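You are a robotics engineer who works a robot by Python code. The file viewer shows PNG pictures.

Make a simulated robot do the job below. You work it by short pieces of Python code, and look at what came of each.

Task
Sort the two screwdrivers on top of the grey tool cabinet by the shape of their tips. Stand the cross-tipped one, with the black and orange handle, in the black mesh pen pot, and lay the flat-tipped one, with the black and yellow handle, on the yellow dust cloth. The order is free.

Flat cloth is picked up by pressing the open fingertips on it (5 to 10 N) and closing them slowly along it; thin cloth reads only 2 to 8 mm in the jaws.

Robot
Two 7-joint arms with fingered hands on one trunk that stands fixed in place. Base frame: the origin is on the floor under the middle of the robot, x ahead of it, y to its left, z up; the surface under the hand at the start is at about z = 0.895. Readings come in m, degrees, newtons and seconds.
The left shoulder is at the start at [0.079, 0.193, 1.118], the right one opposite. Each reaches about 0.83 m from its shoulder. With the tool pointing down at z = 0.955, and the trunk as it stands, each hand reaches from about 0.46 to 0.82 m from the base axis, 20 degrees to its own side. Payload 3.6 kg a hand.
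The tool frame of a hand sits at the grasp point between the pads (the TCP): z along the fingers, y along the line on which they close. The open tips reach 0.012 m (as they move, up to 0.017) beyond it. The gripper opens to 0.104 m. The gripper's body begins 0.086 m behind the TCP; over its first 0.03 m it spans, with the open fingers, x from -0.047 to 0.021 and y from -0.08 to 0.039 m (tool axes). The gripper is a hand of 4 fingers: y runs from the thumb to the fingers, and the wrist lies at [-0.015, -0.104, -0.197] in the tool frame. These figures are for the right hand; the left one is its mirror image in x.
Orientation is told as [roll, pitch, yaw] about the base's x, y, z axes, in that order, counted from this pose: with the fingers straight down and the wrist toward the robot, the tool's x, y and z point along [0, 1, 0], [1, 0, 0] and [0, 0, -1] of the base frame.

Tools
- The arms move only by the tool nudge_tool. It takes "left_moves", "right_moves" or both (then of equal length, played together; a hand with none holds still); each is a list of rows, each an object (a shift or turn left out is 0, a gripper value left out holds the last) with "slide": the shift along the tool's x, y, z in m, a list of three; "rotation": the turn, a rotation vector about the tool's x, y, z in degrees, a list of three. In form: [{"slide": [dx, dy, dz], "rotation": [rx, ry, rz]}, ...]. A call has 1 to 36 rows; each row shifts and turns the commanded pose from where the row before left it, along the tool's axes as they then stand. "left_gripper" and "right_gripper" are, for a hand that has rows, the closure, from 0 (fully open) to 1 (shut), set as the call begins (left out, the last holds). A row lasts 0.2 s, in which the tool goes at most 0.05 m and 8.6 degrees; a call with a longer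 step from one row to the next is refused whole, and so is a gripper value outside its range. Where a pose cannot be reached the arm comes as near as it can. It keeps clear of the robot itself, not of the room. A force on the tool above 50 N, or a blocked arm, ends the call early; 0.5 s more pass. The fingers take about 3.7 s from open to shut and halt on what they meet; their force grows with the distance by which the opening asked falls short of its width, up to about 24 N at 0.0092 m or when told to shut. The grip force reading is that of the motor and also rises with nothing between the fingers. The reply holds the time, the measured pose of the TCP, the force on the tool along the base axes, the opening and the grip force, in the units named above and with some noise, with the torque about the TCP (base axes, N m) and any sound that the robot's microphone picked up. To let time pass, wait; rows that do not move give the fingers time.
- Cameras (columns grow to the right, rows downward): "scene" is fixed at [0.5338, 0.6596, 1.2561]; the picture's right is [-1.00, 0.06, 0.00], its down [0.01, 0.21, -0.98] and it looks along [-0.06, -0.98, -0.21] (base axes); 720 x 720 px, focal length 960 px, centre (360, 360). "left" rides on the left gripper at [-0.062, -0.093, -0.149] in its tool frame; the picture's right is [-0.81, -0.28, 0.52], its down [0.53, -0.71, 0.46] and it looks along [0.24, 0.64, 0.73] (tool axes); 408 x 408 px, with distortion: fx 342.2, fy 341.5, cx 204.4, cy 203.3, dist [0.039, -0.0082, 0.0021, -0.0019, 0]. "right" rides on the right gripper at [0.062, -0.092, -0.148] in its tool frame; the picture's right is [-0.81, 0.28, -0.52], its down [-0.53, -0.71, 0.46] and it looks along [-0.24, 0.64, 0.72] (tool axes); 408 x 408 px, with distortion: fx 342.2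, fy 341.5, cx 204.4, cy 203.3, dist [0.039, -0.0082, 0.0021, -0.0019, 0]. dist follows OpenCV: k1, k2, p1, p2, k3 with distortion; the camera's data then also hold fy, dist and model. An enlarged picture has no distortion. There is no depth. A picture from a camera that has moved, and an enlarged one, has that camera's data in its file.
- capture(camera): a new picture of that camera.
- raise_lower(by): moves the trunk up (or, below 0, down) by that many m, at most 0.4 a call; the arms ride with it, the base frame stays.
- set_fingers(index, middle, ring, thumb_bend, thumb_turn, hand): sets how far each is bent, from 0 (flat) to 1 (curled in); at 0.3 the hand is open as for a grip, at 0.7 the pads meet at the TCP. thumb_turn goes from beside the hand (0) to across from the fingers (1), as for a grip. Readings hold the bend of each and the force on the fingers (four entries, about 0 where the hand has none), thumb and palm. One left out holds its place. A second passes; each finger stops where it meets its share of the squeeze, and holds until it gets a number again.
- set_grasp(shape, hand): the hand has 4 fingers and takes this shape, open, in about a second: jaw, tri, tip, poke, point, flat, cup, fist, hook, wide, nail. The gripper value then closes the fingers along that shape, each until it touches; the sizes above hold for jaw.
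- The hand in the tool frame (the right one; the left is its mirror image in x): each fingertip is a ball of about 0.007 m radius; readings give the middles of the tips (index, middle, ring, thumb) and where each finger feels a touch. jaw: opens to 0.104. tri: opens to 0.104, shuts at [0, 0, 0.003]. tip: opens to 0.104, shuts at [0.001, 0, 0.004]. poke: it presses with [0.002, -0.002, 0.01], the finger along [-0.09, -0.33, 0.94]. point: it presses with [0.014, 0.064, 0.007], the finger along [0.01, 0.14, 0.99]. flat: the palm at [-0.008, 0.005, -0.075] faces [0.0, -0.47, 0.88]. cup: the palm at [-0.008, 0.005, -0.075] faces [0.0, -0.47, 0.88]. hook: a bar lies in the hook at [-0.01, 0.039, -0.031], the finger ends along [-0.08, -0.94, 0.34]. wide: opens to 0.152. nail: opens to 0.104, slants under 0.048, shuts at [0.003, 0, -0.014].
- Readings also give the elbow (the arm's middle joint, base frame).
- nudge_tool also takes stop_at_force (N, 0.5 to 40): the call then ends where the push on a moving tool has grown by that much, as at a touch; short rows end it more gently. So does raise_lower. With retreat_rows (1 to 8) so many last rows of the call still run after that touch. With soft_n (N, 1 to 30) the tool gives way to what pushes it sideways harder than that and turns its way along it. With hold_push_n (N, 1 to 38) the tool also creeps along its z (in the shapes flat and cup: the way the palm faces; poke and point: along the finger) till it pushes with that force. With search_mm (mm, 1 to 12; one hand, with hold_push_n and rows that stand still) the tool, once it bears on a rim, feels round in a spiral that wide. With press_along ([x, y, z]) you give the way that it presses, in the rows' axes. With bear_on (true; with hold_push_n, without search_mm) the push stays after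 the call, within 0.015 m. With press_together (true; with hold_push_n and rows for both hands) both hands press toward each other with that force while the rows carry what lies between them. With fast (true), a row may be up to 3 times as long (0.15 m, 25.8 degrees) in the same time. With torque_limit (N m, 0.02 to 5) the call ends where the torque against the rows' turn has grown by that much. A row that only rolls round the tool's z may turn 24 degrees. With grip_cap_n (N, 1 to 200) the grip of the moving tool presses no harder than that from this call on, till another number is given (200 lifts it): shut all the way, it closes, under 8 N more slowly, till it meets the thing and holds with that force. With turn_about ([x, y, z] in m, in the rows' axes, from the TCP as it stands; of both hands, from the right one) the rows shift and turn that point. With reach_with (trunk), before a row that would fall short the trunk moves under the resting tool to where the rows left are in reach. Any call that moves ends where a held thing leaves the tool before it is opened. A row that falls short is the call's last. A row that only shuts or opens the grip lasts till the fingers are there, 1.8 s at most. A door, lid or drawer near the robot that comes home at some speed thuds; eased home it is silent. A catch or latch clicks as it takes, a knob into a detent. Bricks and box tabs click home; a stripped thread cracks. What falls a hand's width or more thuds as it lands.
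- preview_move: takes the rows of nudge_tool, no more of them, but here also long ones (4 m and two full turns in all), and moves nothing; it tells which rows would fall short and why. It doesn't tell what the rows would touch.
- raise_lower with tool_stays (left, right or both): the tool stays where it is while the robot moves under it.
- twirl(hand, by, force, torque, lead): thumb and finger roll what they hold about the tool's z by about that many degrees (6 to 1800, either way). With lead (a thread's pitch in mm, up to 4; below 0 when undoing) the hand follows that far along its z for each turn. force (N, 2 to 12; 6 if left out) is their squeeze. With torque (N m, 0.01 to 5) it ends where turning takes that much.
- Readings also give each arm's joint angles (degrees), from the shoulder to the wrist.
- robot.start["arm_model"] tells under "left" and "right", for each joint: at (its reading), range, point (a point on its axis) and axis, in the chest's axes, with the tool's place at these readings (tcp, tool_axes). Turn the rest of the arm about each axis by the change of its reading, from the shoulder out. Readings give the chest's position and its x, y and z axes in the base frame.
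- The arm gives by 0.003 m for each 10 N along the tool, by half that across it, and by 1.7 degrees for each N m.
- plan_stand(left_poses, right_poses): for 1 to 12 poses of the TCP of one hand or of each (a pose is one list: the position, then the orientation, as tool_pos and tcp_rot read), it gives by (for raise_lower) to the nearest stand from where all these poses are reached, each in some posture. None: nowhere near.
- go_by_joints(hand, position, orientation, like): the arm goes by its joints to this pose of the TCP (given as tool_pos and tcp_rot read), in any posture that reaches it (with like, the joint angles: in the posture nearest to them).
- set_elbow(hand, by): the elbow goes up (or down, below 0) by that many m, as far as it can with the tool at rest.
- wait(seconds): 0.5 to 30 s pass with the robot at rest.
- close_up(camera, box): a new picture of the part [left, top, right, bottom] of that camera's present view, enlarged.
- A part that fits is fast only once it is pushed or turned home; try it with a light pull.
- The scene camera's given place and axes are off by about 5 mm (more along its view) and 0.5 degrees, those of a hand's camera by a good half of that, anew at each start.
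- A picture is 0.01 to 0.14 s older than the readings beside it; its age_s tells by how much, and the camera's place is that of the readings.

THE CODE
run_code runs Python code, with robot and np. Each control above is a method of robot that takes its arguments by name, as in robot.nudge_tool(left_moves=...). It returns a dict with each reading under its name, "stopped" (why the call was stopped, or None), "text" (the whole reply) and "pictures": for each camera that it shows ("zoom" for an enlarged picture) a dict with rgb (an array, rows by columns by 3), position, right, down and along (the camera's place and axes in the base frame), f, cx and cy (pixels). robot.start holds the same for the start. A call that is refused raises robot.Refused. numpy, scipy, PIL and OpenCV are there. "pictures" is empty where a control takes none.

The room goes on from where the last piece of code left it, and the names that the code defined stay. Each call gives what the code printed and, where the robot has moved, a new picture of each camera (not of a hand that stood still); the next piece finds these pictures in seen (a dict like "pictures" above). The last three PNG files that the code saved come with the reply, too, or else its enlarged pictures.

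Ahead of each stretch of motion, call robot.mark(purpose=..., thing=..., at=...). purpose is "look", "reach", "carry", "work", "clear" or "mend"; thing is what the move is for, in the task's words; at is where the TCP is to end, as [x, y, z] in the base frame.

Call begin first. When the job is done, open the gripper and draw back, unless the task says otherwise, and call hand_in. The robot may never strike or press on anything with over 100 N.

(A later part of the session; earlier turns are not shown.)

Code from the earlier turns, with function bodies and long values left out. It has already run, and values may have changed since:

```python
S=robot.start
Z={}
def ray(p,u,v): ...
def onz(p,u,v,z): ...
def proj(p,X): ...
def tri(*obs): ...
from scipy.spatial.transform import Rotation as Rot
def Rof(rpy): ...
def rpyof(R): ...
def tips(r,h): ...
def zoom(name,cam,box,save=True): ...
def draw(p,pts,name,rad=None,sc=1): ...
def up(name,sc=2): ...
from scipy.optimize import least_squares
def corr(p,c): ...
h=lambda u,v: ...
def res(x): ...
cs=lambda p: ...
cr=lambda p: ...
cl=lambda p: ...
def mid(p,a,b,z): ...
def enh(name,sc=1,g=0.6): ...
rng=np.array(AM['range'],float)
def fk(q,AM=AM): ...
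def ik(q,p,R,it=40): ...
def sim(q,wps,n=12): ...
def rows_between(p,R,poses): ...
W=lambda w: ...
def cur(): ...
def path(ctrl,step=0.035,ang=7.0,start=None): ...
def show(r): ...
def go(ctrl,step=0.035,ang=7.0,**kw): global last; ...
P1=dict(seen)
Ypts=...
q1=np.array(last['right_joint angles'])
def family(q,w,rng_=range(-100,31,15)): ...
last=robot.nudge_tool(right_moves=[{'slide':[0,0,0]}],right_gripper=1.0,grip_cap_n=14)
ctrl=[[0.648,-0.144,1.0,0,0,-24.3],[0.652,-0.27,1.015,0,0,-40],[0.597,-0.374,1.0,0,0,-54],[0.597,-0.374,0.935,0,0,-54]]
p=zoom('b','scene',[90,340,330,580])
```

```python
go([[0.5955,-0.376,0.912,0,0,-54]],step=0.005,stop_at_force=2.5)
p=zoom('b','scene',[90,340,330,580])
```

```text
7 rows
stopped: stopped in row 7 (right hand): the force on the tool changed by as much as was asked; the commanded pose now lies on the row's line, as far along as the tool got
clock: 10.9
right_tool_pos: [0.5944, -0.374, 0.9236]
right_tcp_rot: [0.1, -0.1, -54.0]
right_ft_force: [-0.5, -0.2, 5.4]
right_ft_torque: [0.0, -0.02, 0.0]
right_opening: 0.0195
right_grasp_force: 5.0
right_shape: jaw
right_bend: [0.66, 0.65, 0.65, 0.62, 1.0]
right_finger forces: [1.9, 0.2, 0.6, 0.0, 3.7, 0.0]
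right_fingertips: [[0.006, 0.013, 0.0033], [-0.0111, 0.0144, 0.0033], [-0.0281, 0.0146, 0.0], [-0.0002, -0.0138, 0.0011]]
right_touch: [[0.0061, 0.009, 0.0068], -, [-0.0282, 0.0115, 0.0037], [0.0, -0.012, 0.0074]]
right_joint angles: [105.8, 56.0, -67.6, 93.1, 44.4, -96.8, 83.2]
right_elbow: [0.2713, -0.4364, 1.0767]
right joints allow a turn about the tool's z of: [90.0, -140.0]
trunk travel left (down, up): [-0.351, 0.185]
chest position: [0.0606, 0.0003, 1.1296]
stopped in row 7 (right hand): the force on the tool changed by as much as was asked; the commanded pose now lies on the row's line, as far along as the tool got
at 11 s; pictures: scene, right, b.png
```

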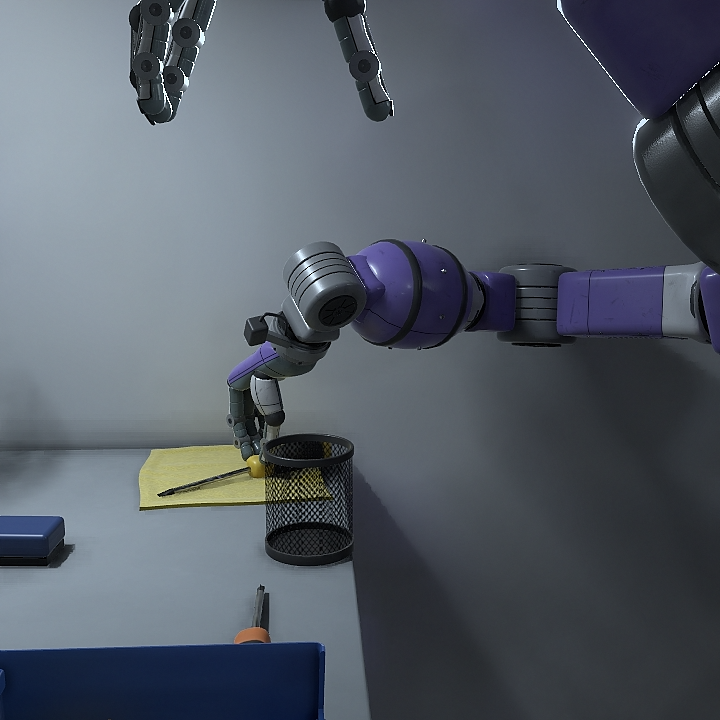

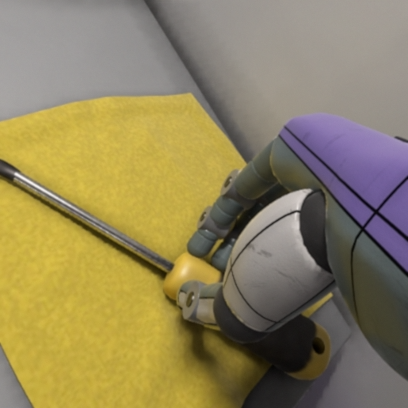

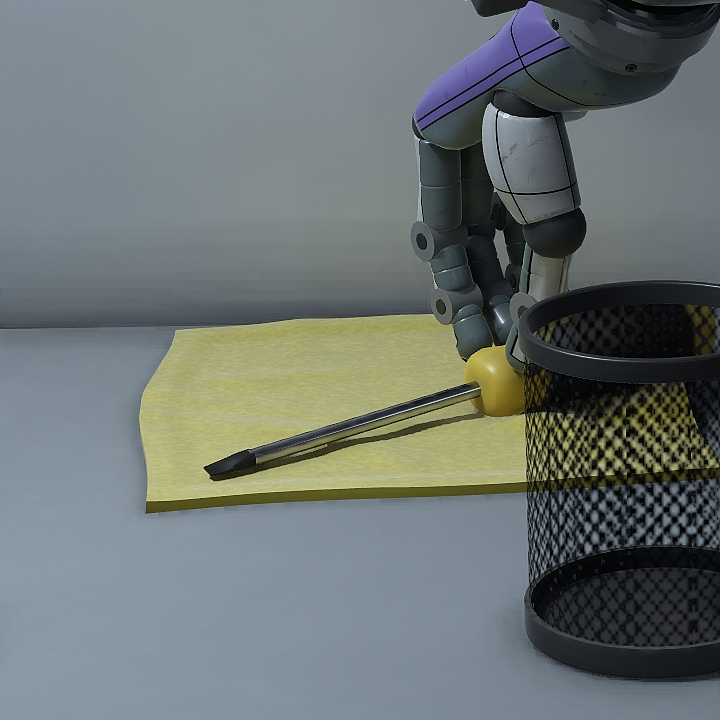

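```python
P2=dict(seen)
p=zoom('c1','scene',[230,400,360,530])
p=zoom('c2','right',[150,220,370,408],False);up('c2')
print(Z['c2']['rgb'].shape)
pb=cs(Z['b']);pr=cr(P2['right'])
print('cloth corners',onz(pb,146,502,0.899),onz(pb,176,331,0.899),onz(cs(P2['scene']),331,495,0.899),onz(pr,191,93,0.899))
print('near edge',onz(pr,242,407,0.899),onz(pr,270,365,0.899),onz(pr,332,294,0.899))
print('tip',onz(pb,208,472,0.902),'dark',tri((pb,254,457),(pr,15,177)),'root',tri((pb,480,389),(pr,174,270)))
print('hole',onz(pr,319,346,0.928),'butt',onz(pr,322,360,0.914),'band',mid(pr,(287,375),(316,322),0.914))
print(last['text'])
```

```text
(408, 408, 3)
cloth corners [ 0.7135 -0.2753  0.899 ] [ 0.7345 -0.4689  0.899 ] [ 0.5174 -0.3004  0.899 ] [ 0.7292 -0.4697  0.899 ]
near edge [ 0.5245 -0.3688  0.899 ] [ 0.5291 -0.3992  0.899 ] [ 0.5333 -0.4858  0.899 ]
tip [ 0.6956 -0.2953  0.902 ] dark (array([ 0.6829, -0.3148,  0.9003]), [0.0004, 0.0004]) root (array([ 0.605 , -0.3671,  0.9062]), [0.001, 0.001])
hole [ 0.5283 -0.4129  0.928 ] butt [ 0.5155 -0.4237  0.914 ] band (array([ 0.5286, -0.4142,  0.914 ]), 0.0345)
clock: 10.9
left_tool_pos: [0.5568, 0.1106, 1.2766]
left_tcp_rot: [-0.1, 0.0, 0.1]
left_ft_force: [0.0, -0.2, 0.2]
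left_ft_torque: [0.03, 0.04, 0.04]
left_opening: 0.1037
left_grasp_force: 0.0
left_shape: jaw
left_bend: [0.3, 0.3, 0.3, 0.3, 0.97]
left_finger forces: [0.0, 0.0, 0.0, 0.1, 0.1, 0.0]
left_fingertips: [[-0.0058, 0.0573, 0.0027], [0.0108, 0.059, 0.0039], [0.0283, 0.06, -0.0001], [0.0004, -0.0587, 0.0024]]
left_joint angles: [144.9, 20.9, -53.0, 72.1, 66.0, -115.2, 41.6]
left_elbow: [0.3485, 0.2835, 1.256]
right_tool_pos: [0.5944, -0.374, 0.9236]
right_tcp_rot: [0.1, -0.1, -54.0]
right_ft_force: [-0.5, -0.2, 5.4]
right_ft_torque: [0.0, -0.02, 0.0]
right_opening: 0.0195
right_grasp_force: 5.0
right_shape: jaw
right_bend: [0.66, 0.65, 0.65, 0.62, 1.0]
right_finger forces: [1.9, 0.2, 0.6, 0.0, 3.7, 0.0]
right_fingertips: [[0.006, 0.013, 0.0033], [-0.0111, 0.0144, 0.0033], [-0.0281, 0.0146, 0.0], [-0.0002, -0.0138, 0.0011]]
right_touch: [[0.0061, 0.009, 0.0068], -, [-0.0282, 0.0115, 0.0037], [0.0, -0.012, 0.0074]]
right_joint angles: [105.8, 56.0, -67.6, 93.1, 44.4, -96.8, 83.2]
right_elbow: [0.2713, -0.4364, 1.0767]
right joints allow a turn about the tool's z of: [90.0, -140.0]
trunk travel left (down, up): [-0.351, 0.185]
chest position: [0.0606, 0.0003, 1.1296]
chest axes: [[0.8524, -0.0001, -0.5229], [0.0, 1.0, -0.0002], [0.5229, 0.0002, 0.8524]]
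stopped in row 7 (right hand): the force on the tool changed by as much as was asked; the commanded pose now lies on the row's line, as far along as the tool got
at 11 s; pictures: c1.png, c2.png
```

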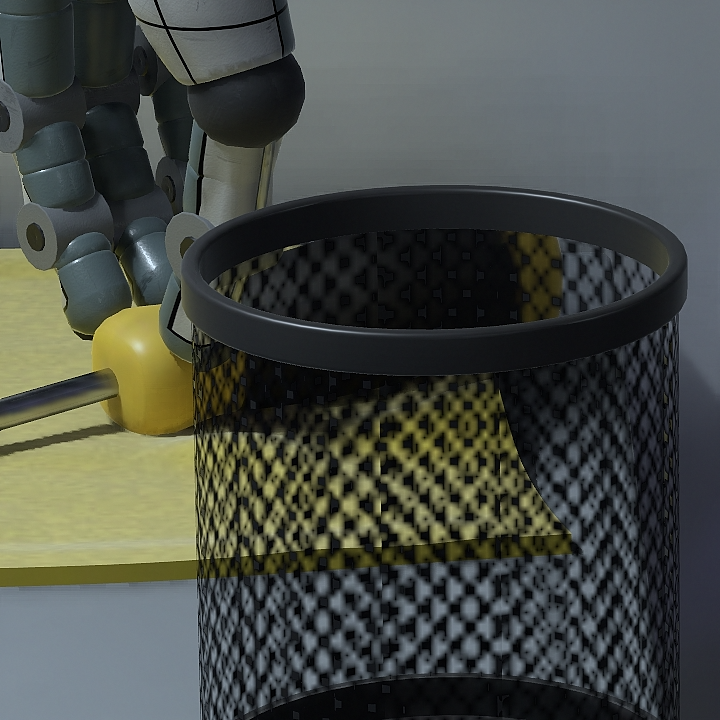

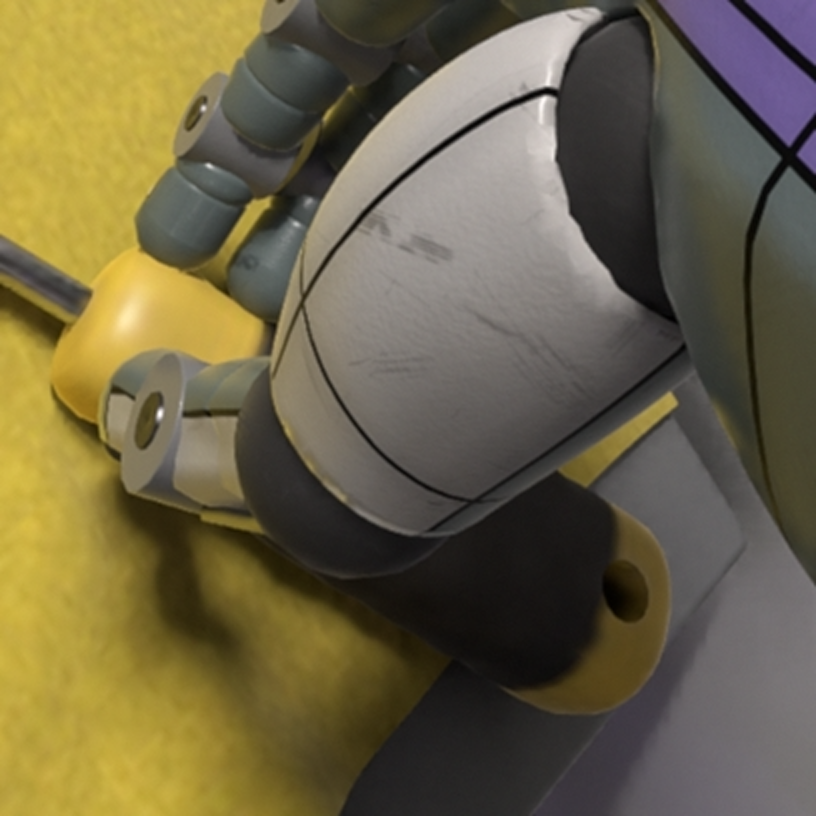

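```python
robot.mark(purpose='clear',thing='flat-tipped screwdriver on the yellow dust cloth',at=[0.595,-0.374,0.924])
last=robot.nudge_tool(right_moves=[{'slide':[0,0,0]}],right_gripper=0.42);show(last)
p=zoom('b','scene',[120,370,360,610])
p=zoom('c2','right',[150,220,370,408],False);up('c2')
```

```text
stopped: None
clock: 13.4
right_tool_pos: [0.5964, -0.3738, 0.9246]
right_tcp_rot: [0.1, -0.1, -54.0]
right_ft_force: [-1.0, 0.4, -0.2]
right_mean force: [0.26, -0.12, 0.93]
right_ft_torque: [-0.01, 0.01, -0.02]
right_opening: 0.0603
right_grasp_force: 0.0
right_shape: jaw
right_bend: [0.47, 0.47, 0.47, 0.47, 1.0]
right_finger forces: [0.1, 0.0, 0.1, 0.0, 0.0, 0.1]
right_fingertips: [[0.0064, 0.0368, 0.0042], [-0.0112, 0.0376, 0.0034], [-0.0286, 0.0384, 0.0002], [0.0, -0.0386, 0.0029]]
right_joint angles: [105.9, 56.0, -67.5, 93.1, 44.3, -96.9, 83.1]
right_elbow: [0.2713, -0.4364, 1.0767]
right joints allow a turn about the tool's z of: [90.0, -140.0]
trunk travel left (down, up): [-0.351, 0.185]
chest position: [0.0611, 0.0001, 1.1296]
at 13 s; pictures: scene, right, b.png, c2.png
```

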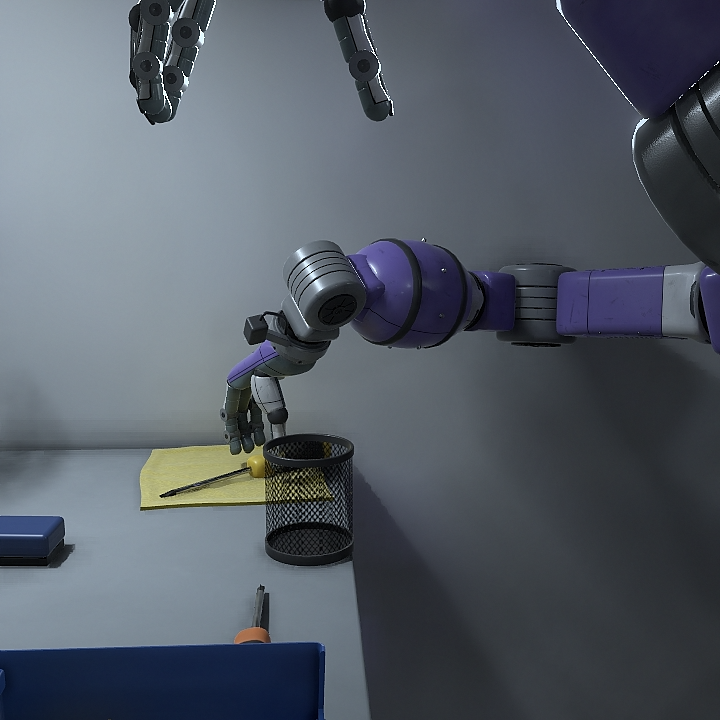

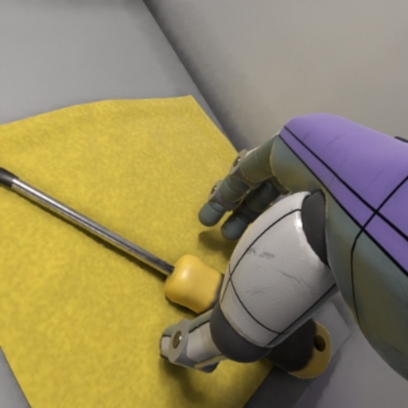

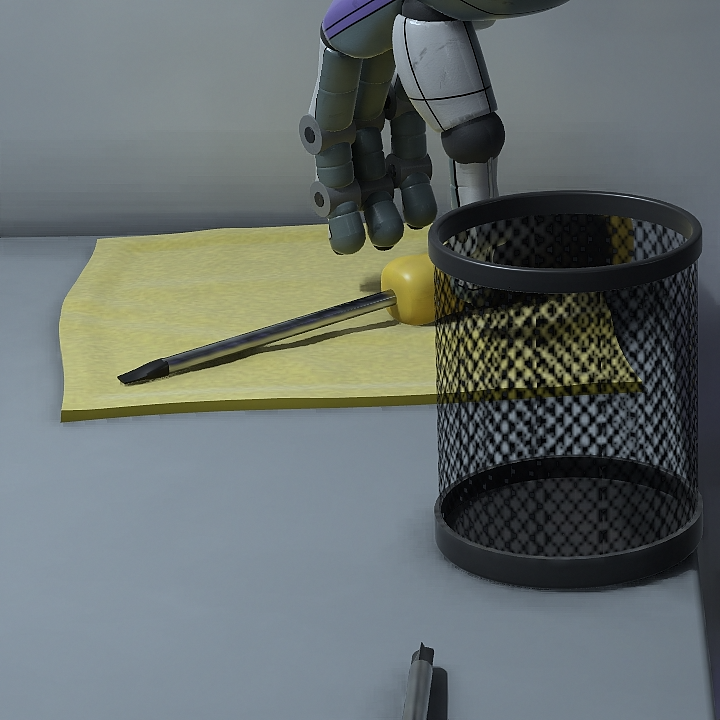

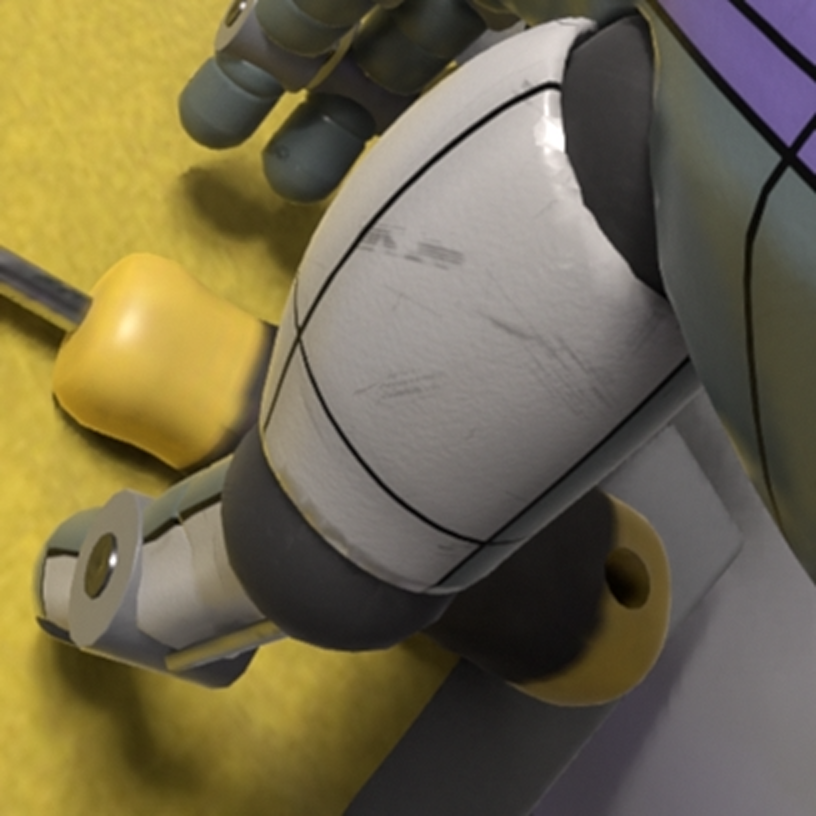

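```python
P3=dict(seen)
pb=cs(Z['b']);pr=cr(P3['right'])
print('dark',tri((pb,168,366),(pr,14,183)),'root',tri((pb,394,297),(pr,175,272)),'corner',tri((pb,97,240),(pr,192,96)))
for i in range(3): print(robot.capture(camera='right')['pictures']['right']['position'])
POT=np.array([0.540,-0.170]);RIM=0.993
LT=tips(S,'left')
def clear(ws,tool_pts):
    for w in ws:
        p,R=W(w);wr=p+R@[-0.015,-0.104,-0.197];cam=p+R@[0.062,-0.092,-0.148]
        X=p+np.array(tool_pts)@R.T
        dp=np.hypot(np.maximum(np.linalg.norm(X[:,:2]-POT,axis=1)-0.041,0),np.maximum(X[:,2]-RIM,0))
        print(np.round(w,3),'wrist-left %.3f cam-left %.3f pot %.3f zmin %.3f'%(np.linalg.norm(LT-wr,axis=1).min(),np.linalg.norm(LT-cam,axis=1).min(),dp.min(),X[:,2].min()),np.round(X[-1],3))
ctrl=[[0.598,-0.372,1.02,0,0,-54],[0.64,-0.19,1.045,0,0,-28],[0.60,0.0,1.0,0,0,-5],[0.582,0.07,0.985,0,0,0],[0.582,0.07,0.95,0,0,0]]
ws=path(ctrl,step=0.04);clear(ws,last['right_fingertips'])
print(robot.preview_move(right_moves=rows_between(*cur(),[W(w) for w in ws]))['text'])
```

```text
dark (array([ 0.6804, -0.3144,  0.9003]), [0.0008, 0.0008]) root (array([ 0.6031, -0.3682,  0.9066]), [0.0015, 0.0015]) corner (array([ 0.7302, -0.4758,  0.8961]), [0.0016, 0.0016])
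[ 0.5907 -0.2621  1.0717]
[ 0.5907 -0.2621  1.0717]
[ 0.5907 -0.2621  1.0717]
[  0.597  -0.373   0.936   0.088  -0.088 -53.954] wrist-left 0.433 cam-left 0.414 pot 0.134 zmin 0.932 [ 0.574 -0.342  0.933]
[  0.598  -0.369   0.962   0.061  -0.061 -53.389] wrist-left 0.422 cam-left 0.399 pot 0.130 zmin 0.958 [ 0.575 -0.338  0.959]
[  0.602  -0.352   0.997   0.027  -0.027 -51.011] wrist-left 0.400 cam-left 0.370 pot 0.115 zmin 0.993 [ 0.578 -0.322  0.994]
[  0.61   -0.321   1.021   0.006  -0.006 -46.742] wrist-left 0.372 cam-left 0.334 pot 0.093 zmin 1.017 [ 0.583 -0.293  1.018]
[  0.618  -0.285   1.032   0.     -0.    -41.501] wrist-left 0.342 cam-left 0.298 pot 0.071 zmin 1.028 [ 0.589 -0.259  1.029]
[  0.626  -0.246   1.036   0.      0.    -36.064] wrist-left 0.312 cam-left 0.264 pot 0.053 zmin 1.032 [ 0.594 -0.223  1.033]
[  0.629  -0.207   1.037   0.      0.    -30.713] wrist-left 0.282 cam-left 0.231 pot 0.045 zmin 1.033 [ 0.596 -0.187  1.034]
[  0.629  -0.167   1.035   0.      0.    -25.529] wrist-left 0.252 cam-left 0.203 pot 0.042 zmin 1.030 [ 0.594 -0.151  1.032]
[  0.626  -0.128   1.029   0.      0.    -20.58 ] wrist-left 0.223 cam-left 0.180 pot 0.047 zmin 1.025 [ 0.59  -0.115  1.026]
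[  0.619  -0.09    1.021   0.      0.    -15.909] wrist-left 0.196 cam-left 0.164 pot 0.064 zmin 1.017 [ 0.582 -0.08   1.018]
[  0.611  -0.052   1.012   0.      0.    -11.451] wrist-left 0.170 cam-left 0.146 pot 0.090 zmin 1.008 [ 0.573 -0.045  1.01 ]
[ 0.603 -0.015  1.004  0.     0.    -7.229] wrist-left 0.147 cam-left 0.135 pot 0.115 zmin 1.000 [ 0.564 -0.01   1.001]
[ 0.594  0.023  0.995  0.     0.    -3.484] wrist-left 0.127 cam-left 0.133 pot 0.145 zmin 0.991 [0.556 0.025 0.992]
[ 0.585  0.058  0.981  0.     0.    -0.846] wrist-left 0.118 cam-left 0.145 pot 0.175 zmin 0.977 [0.546 0.059 0.979]
[ 0.582  0.069  0.959  0.     0.    -0.051] wrist-left 0.132 cam-left 0.168 pot 0.185 zmin 0.955 [0.544 0.069 0.957]
[0.582 0.07  0.95  0.    0.    0.   ] wrist-left 0.140 cam-left 0.178 pot 0.185 zmin 0.946 [0.543 0.07  0.947]
every row is in reach
right fingertips at the last pose, as now bent (base frame): [[0.617, 0.076, 0.94], [0.617, 0.059, 0.94], [0.618, 0.042, 0.944], [0.542, 0.07, 0.941]]
at 13 s; pictures: scene
```

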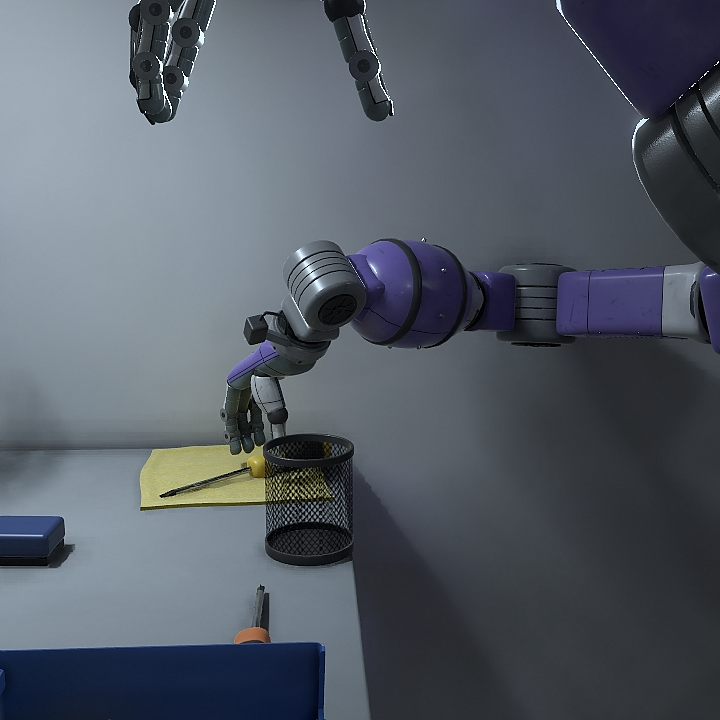

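```python
ctrl=[[0.598,-0.372,1.02,0,0,-54],[0.64,-0.19,1.045,0,0,-28],[0.60,0.0,0.995,0,0,-5],[0.582,0.082,0.98,0,0,0],[0.582,0.082,0.95,0,0,0]]
robot.mark(purpose='reach',thing='cross-tipped screwdriver with the black and orange handle',at=[0.582,0.082,0.911])
go(ctrl,step=0.04)
P4=robot.capture(camera='right')['pictures']
Opts=[[0.5815,0.1046,0.912],[0.5809,0.0694,0.911],[0.5811,0.0435,0.909],[0.5843,0.1067,0.927],[0.5811,0.1208,0.912]]
draw(cr(P4['right']),Opts+list(tips(last,'right')),'a',0.003,2)
p=zoom('b','scene',[120,370,360,610])
```

```text
17 rows
stopped: None
clock: 17.2
right_tool_pos: [0.5803, 0.0821, 0.9423]
right_tcp_rot: [-0.3, 0.3, 0.2]
right_ft_force: [-1.0, -0.7, 0.3]
right_ft_torque: [-0.01, 0.04, 0.01]
right_opening: 0.0603
right_grasp_force: 0.0
right_shape: jaw
right_bend: [0.47, 0.47, 0.47, 0.47, 1.0]
right_finger forces: [0.1, 0.1, 0.1, 0.0, 0.1, 0.0]
right_fingertips: [[0.0064, 0.0368, 0.0042], [-0.0112, 0.0376, 0.0034], [-0.0286, 0.0384, 0.0002], [0.0, -0.0386, 0.0029]]
right_joint angles: [112.9, 6.7, -74.9, 86.9, 44.5, -93.9, 72.1]
right_elbow: [0.3893, -0.2015, 1.079]
right joints allow a turn about the tool's z of: [70.0, -120.0]
trunk travel left (down, up): [-0.351, 0.185]
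chest position: [0.0611, 0.0001, 1.1291]
at 17 s; pictures: scene, right, a.png, b.png
```

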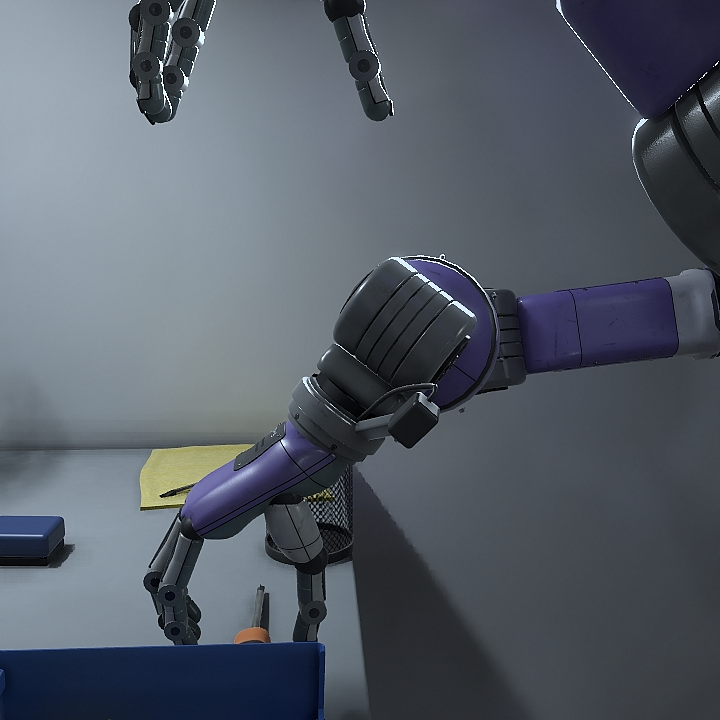

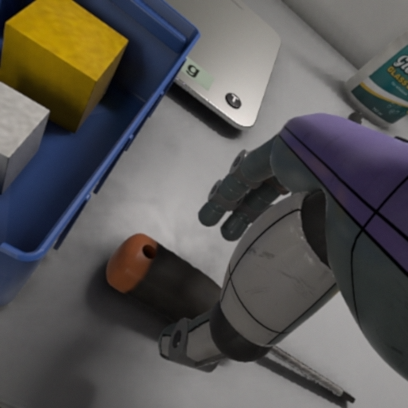

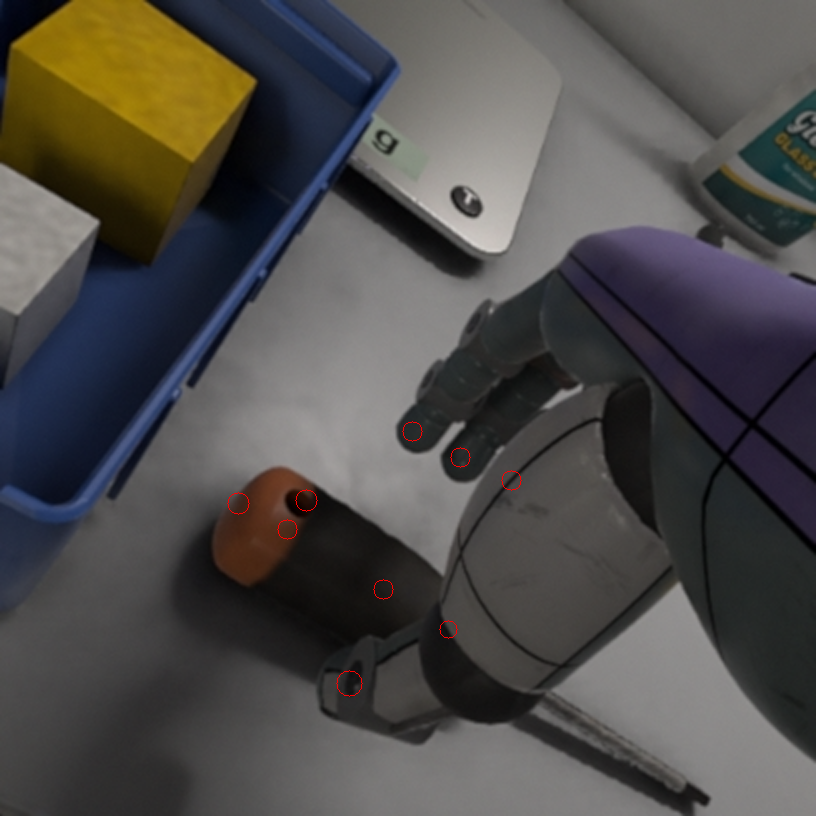

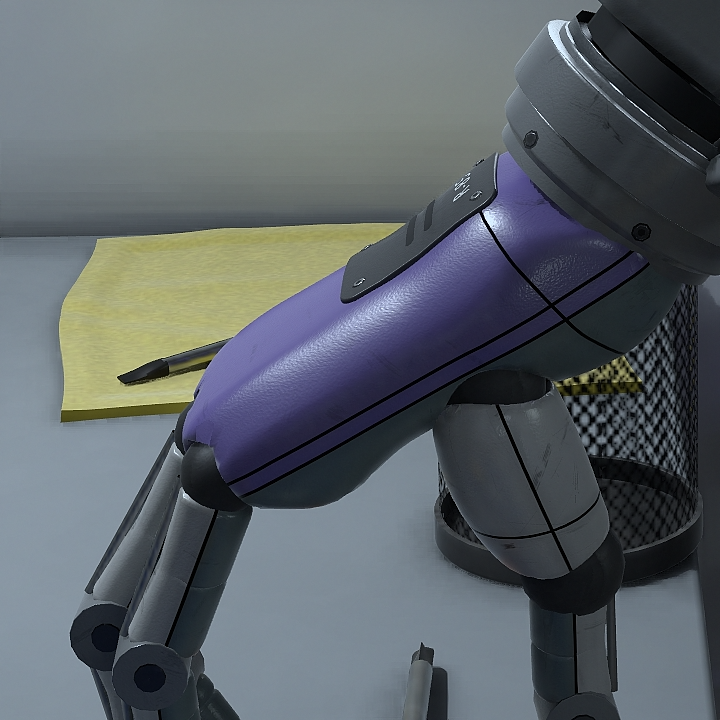

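```python
zoom('o1','right',[90,215,230,355],False);enh('o1',2,0.8)
zoom('o2','right',[264,308,364,408],False);enh('o2',2,0.8)
zoom('o3','left',[288,278,408,398],False)
print(fk(np.array(last['right_joint angles']))[0])
```

```text
[0.5799 0.0819 0.9431]
at 17 s; pictures: o1.png, o2.png
```

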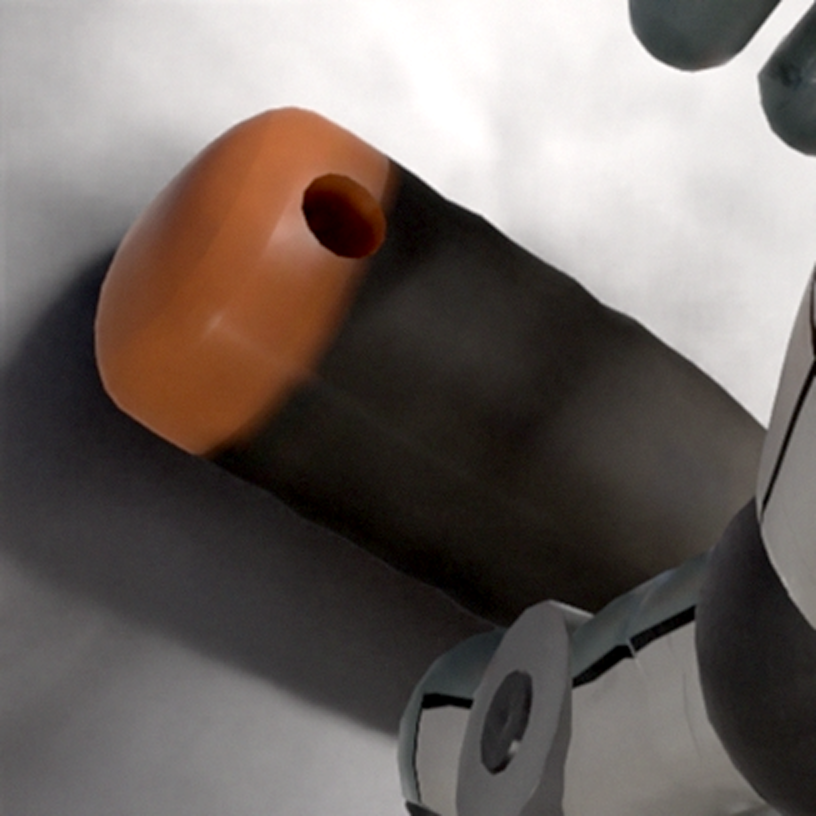

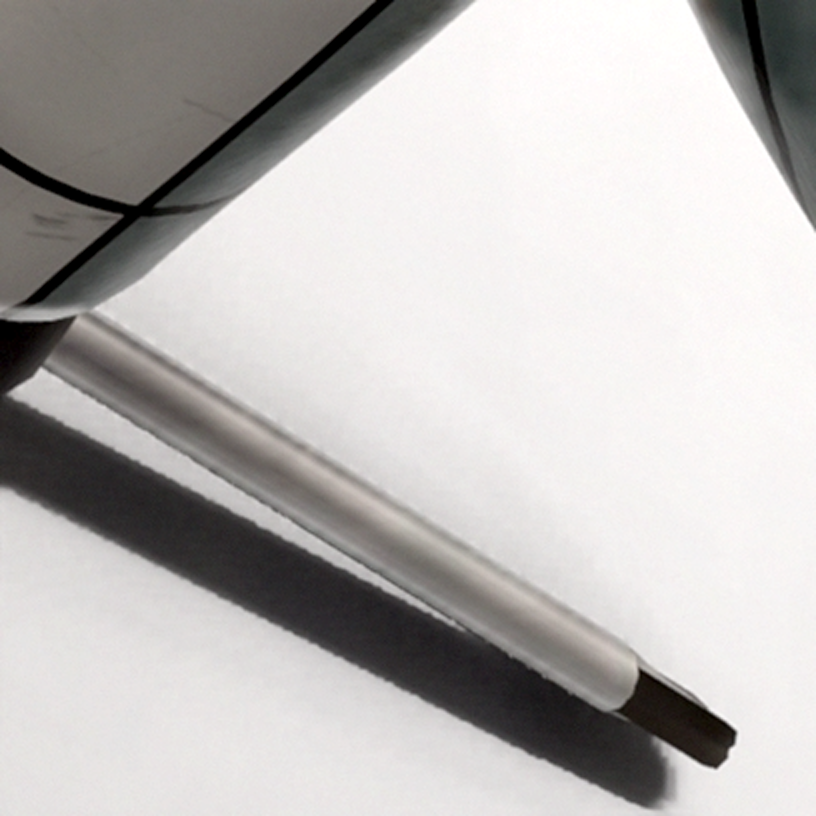

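```python
print('hole',tri((cl(Z['l1']),*h(367,410)),(cr(Z['o1']),*h(344,216))))
print('tip',tri((cs(Z['z3']),398,160),(cr(Z['o2']),*h(728,750))))
print('band',mid(cr(Z['o1']),h(205,457),h(390,157),0.911))
print('shaft',onz(cr(Z['o2']),*h(65,340),0.905))
print('T',tri((cl(Z['l3']),*h(380,141)),(cr(P4['right']),*h(466,201))))
```

```text
hole (array([0.5852, 0.1072, 0.922 ]), [0.0003, 0.0003])
tip (array([ 0.5802, -0.0857,  0.8982]), [0.0003, 0.0003])
band (array([0.5802, 0.1048, 0.911 ]), 0.0338)
shaft [ 0.5792 -0.0001  0.905 ]
T (array([0.7772, 0.0938, 0.9111]), [0.0004, 0.0004])
at 17 s; pictures: none, as the robot has not moved
```

```python
go([[0.5825,0.082,0.910,0,0,0]],step=0.02)
last=robot.nudge_tool(right_moves=[{'slide':[0,0,0]}],right_gripper=1.0,grip_cap_n=14);show(last)
print(tips(last,'right'))
zoom('o4','right',[264,264,408,408],False);enh('o4',2,0.8)
p=zoom('z4','scene',[195,560,315,680])
```

```text
4 rows
stopped: None
clock: 18.4
right_tool_pos: [0.5809, 0.0808, 0.9105]
right_tcp_rot: [0.1, 0.0, -0.1]
right_ft_force: [0.3, 0.5, 0.1]
right_ft_torque: [-0.03, 0.04, 0.04]
right_opening: 0.0603
right_grasp_force: 0.1
right_shape: jaw
right_bend: [0.47, 0.47, 0.47, 0.47, 1.0]
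right_finger forces: [0.0, 0.0, 0.0, 0.0, 0.1, 0.1]
right_fingertips: [[0.0064, 0.0368, 0.0042], [-0.0112, 0.0376, 0.0034], [-0.0286, 0.0384, 0.0002], [0.0, -0.0386, 0.0029]]
right_joint angles: [109.5, 7.3, -76.5, 87.2, 41.3, -91.3, 73.4]
right_elbow: [0.3874, -0.2047, 1.0604]
right joints allow a turn about the tool's z of: [70.0, -120.0]
trunk travel left (down, up): [-0.351, 0.185]
chest position: [0.0621, 0.0007, 1.13]
stopped: None
clock: 20.5
right_tool_pos: [0.5813, 0.0803, 0.9104]
right_tcp_rot: [0.1, 0.0, 0.0]
right_ft_force: [0.2, -1.0, 0.8]
right_mean force: [0.33, 0.08, 0.18]
right_ft_torque: [-0.01, -0.02, 0.06]
right_opening: 0.0245
right_grasp_force: 14.1
right_shape: jaw
right_bend: [0.61, 0.61, 0.63, 0.59, 1.0]
right_finger forces: [7.6, 3.5, 2.5, 0.0, 13.0, 0.0]
right_fingertips: [[0.0055, 0.0188, 0.0044], [-0.0114, 0.0187, 0.0038], [-0.0277, 0.0177, 0.0009], [-0.0001, -0.0231, 0.0029]]
right_touch: [[0.0063, 0.0144, 0.0043], [-0.0106, 0.0139, 0.003], [-0.0278, 0.0119, -0.0003], [0.0003, -0.0175, 0.004]]
right_joint angles: [109.5, 7.3, -76.5, 87.1, 41.3, -91.3, 73.3]
right_elbow: [0.3874, -0.2047, 1.0604]
right joints allow a turn about the tool's z of: [70.0, -120.0]
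trunk travel left (down, up): [-0.351, 0.185]
chest position: [0.0621, 0.0007, 1.13]
[[0.6001 0.0858 0.906 ]
 [0.6    0.0689 0.9066]
 [0.599  0.0526 0.9095]
 [0.5582 0.0802 0.9075]]
at 20 s; pictures: scene, right, o4.png, z4.png
```

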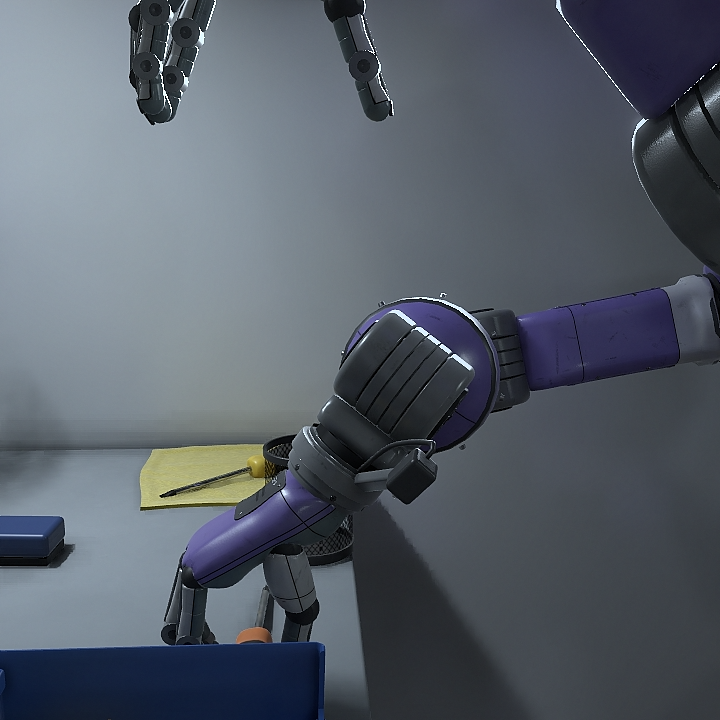

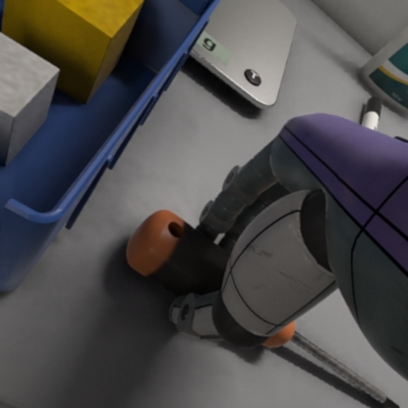

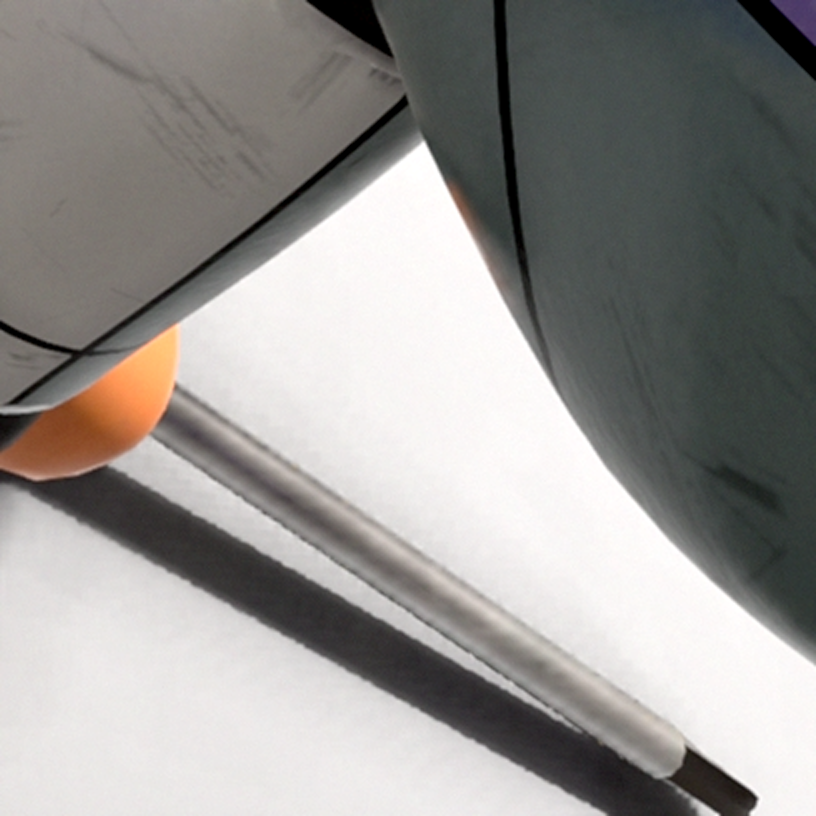

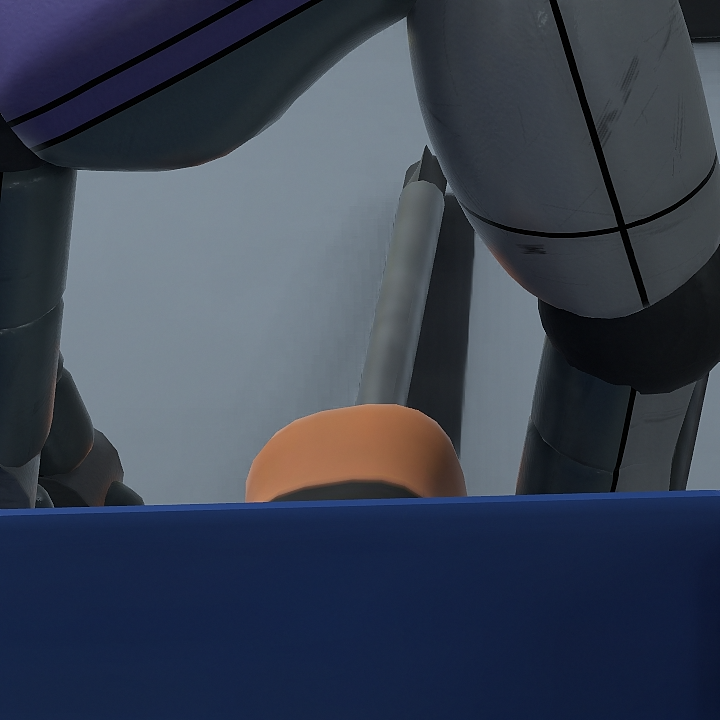

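```python
print('check of min-norm model')
sim(q1,[[0.6475,-0.1445,0.911,0,0,-24.3],[0.648,-0.177,0.997,0,0,-28],[0.62,-0.331,1.006,0,0,-48],[0.5986,-0.3773,0.9348,0,0,-54],[0.61,-0.32,1.02,0,0,-47],[0.626,-0.128,1.02,0,0,-20],[0.5803,0.0821,0.9423,0,0,0],[0.581,0.0805,0.9105,0,0,0]])
q5=np.array(last['right_joint angles'])
TIP=np.array([-0.166,-0.006,0.0125])
def at_tip(t,rpy): return list(np.array(t)-Rof(rpy)@TIP)+list(rpy)
for yaw in (-15,-30,-45):
    u=np.array([-np.sin(np.radians(yaw)),np.cos(np.radians(yaw))])
    a=np.round(at_tip([*POT,1.015],[68,0,yaw]),3).tolist();b=np.round(at_tip([*(POT-0.03*u),0.899],[57,0,yaw]),3).tolist()
    print(yaw);q=sim(q5,[[0.585,0.07,0.98,0,0,0],[0.60,-0.01,1.09,30,0,yaw/3],a,b])
    family(q,b,range(-75,31,15))
```

```text
check of min-norm model
[0.6475, -0.1445, 0.911, 0, 0, -24.3] q [109.  31. -74.  88.  43. -91.  75.] elb [ 0.356 -0.33   1.067] wr [ 0.546 -0.115  1.108] err 0.0
[0.648, -0.177, 0.997, 0, 0, -28] q [117.  33. -70.  86.  48. -98.  71.] elb [ 0.356 -0.339  1.109] wr [ 0.549 -0.141  1.194] err 0.0001
[0.62, -0.331, 1.006, 0, 0, -48] q [ 117.   49.  -68.   88.   48. -103.   75.] elb [ 0.306 -0.409  1.112] wr [ 0.539 -0.263  1.203] err 0.0
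[0.5986, -0.3773, 0.9348, 0, 0, -54] q [109.  56. -69.  92.  46. -97.  82.] elb [ 0.273 -0.436  1.084] wr [ 0.525 -0.302  1.132] err 0.0001
[0.61, -0.32, 1.02, 0, 0, -47] q [ 118.   49.  -67.   91.   49. -105.   76.] elb [ 0.305 -0.41   1.117] wr [ 0.528 -0.254  1.217] err 0.0001
[0.626, -0.128, 1.02, 0, 0, -20] q [ 119.   30.  -69.   91.   51. -100.   70.] elb [ 0.362 -0.326  1.119] wr [ 0.523 -0.106  1.217] err 0.0
[0.5803, 0.0821, 0.9423, 0, 0, 0] q [114.   7. -76.  87.  45. -93.  73.] elb [ 0.39  -0.204  1.083] wr [0.476 0.067 1.14 ] err 0.0
[0.581, 0.0805, 0.9105, 0, 0, 0] q [111.   8. -78.  87.  43. -90.  75.] elb [ 0.388 -0.207  1.066] wr [0.477 0.065 1.108] err 0.0
-15
[0.585, 0.07, 0.98, 0, 0, 0] q [116.   8. -72.  87.  47. -96.  70.] elb [ 0.391 -0.208  1.096] wr [0.481 0.055 1.177] err 0.0
[0.6, -0.01, 1.09, 30, 0, -5.0] q [112.  27. -50.  98.  59. -86.  74.] elb [ 0.365 -0.316  1.088] wr [ 0.486 -0.112  1.253] err 0.0
[0.559, -0.123, 1.174, 68.0, 0.0, -15.0] q [ 89.  51. -22. 118.  69. -65.  91.] elb [ 0.267 -0.427  1.03 ] wr [ 0.409 -0.278  1.234] err 0.0
[0.559, -0.123, 1.045, 57.0, 0.0, -15.0] q [ 75.  54. -27. 122.  60. -59.  86.] elb [ 0.232 -0.437  0.996] wr [ 0.413 -0.264  1.14 ] err 0.0
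[112.  69. -75. 122.  61. -38. 102.] [ 0.217 -0.474  1.104] 0.4 0.0
[100.  67. -60. 122.  62. -43.  97.] [ 0.22  -0.47   1.078] 0.353 0.0
[ 88.  63. -45. 122.  61. -49.  93.] [ 0.223 -0.461  1.046] 0.319 0.0
[ 77.  56. -30. 122.  60. -57.  87.] [ 0.23  -0.443  1.005] 0.302 0.0
[ 69.  43. -15. 122.  57. -70.  79.] [ 0.242 -0.4    0.95 ] 0.314 0.0
[ 66.  23.   0. 122.  49. -88.  65.] [ 0.264 -0.313  0.897] 0.38 0.0
[  69.   -1.   15.  122.   34. -105.   46.] [ 0.29  -0.194  0.887] 0.502 0.0
[  77.  -20.   30.  122.   16. -115.   24.] [ 0.308 -0.097  0.928] 0.632 0.0
-30
[0.585, 0.07, 0.98, 0, 0, 0] q [116.   8. -72.  87.  47. -96.  70.] elb [ 0.391 -0.208  1.096] wr [0.481 0.055 1.177] err 0.0
[0.6, -0.01, 1.09, 30, 0, -10.0] q [112.  27. -51. 100.  56. -89.  80.] elb [ 0.367 -0.313  1.089] wr [ 0.478 -0.102  1.253] err 0.0
[0.57, -0.129, 1.174, 68.0, 0.0, -30.0] q [ 92.  49. -27. 125.  50. -74. 110.] elb [ 0.277 -0.421  1.036] wr [ 0.385 -0.24   1.234] err 0.0
[0.57, -0.13, 1.045, 57.0, 0.0, -30.0] q [ 79.  53. -33. 128.  41. -69. 107.] elb [ 0.243 -0.432  0.999] wr [ 0.393 -0.228  1.14 ] err 0.0
[112.  66. -75. 128.  41. -54. 127.] [ 0.232 -0.466  1.102] 0.486 0.0
[100.  64. -60. 128.  41. -58. 121.] [ 0.234 -0.461  1.072] 0.435 0.0
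[ 87.  59. -45. 128.  42. -63. 114.] [ 0.238 -0.45   1.035] 0.398 0.0
[ 76.  51. -30. 128.  41. -71. 105.] [ 0.244 -0.425  0.988] 0.378 0.0
[ 68.  36. -15. 128.  37. -81.  91.] [ 0.254 -0.37   0.929] 0.388 0.0
[ 65.  13.   0. 128.  27. -95.  70.] [ 0.27  -0.263  0.88 ] 0.454 0.0
[  68.  -12.   15.  128.   12. -104.   44.] [ 0.284 -0.133  0.889] 0.571 0.0
[  76.  -31.   30.  128.   -3. -106.   22.] [ 0.29  -0.043  0.942] 0.687 0.0
-45
[0.585, 0.07, 0.98, 0, 0, 0] q [116.   8. -72.  87.  47. -96.  70.] elb [ 0.391 -0.208  1.096] wr [0.481 0.055 1.177] err 0.0
[0.6, -0.01, 1.09, 30, 0, -15.0] q [113.  26. -52. 101.  52. -92.  85.] elb [ 0.369 -0.308  1.091] wr [ 0.47  -0.091  1.253] err 0.0
[0.58, -0.138, 1.174, 68.0, 0.0, -45.0] q [ 97.  46. -34. 128.  35. -88. 123.] elb [ 0.298 -0.404  1.045] wr [ 0.373 -0.197  1.234] err 0.0
[0.58, -0.139, 1.045, 57.0, 0.0, -45.0] q [ 85.  49. -42. 130.  27. -84. 123.] elb [ 0.267 -0.416  1.005] wr [ 0.383 -0.188  1.14 ] err 0.0
[112.  59. -75. 130.  31. -74. 141.] [ 0.261 -0.447  1.097] 0.574 0.0
[100.  57. -60. 130.  30. -78. 134.] [ 0.264 -0.439  1.06 ] 0.521 0.0
[ 87.  51. -45. 130.  28. -83. 125.] [ 0.266 -0.422  1.016] 0.482 0.0
[ 76.  41. -30. 130.  23. -88. 113.] [ 0.269 -0.386  0.962] 0.461 0.0
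[ 68.  23. -15. 130.  15. -95.  94.] [ 0.272 -0.31   0.902] 0.47 0.0
[ 64.  -2.   0. 130.   1. -99.  67.] [ 0.272 -0.183  0.872] 0.531 0.0
[ 68. -27.  15. 130. -13. -96.  39.] [ 0.268 -0.059  0.908] 0.634 0.0
[ 76. -44.  30. 130. -21. -91.  21.] [0.263 0.012 0.969] 0.733 0.0
at 20 s; pictures: none, as the robot has not moved
```

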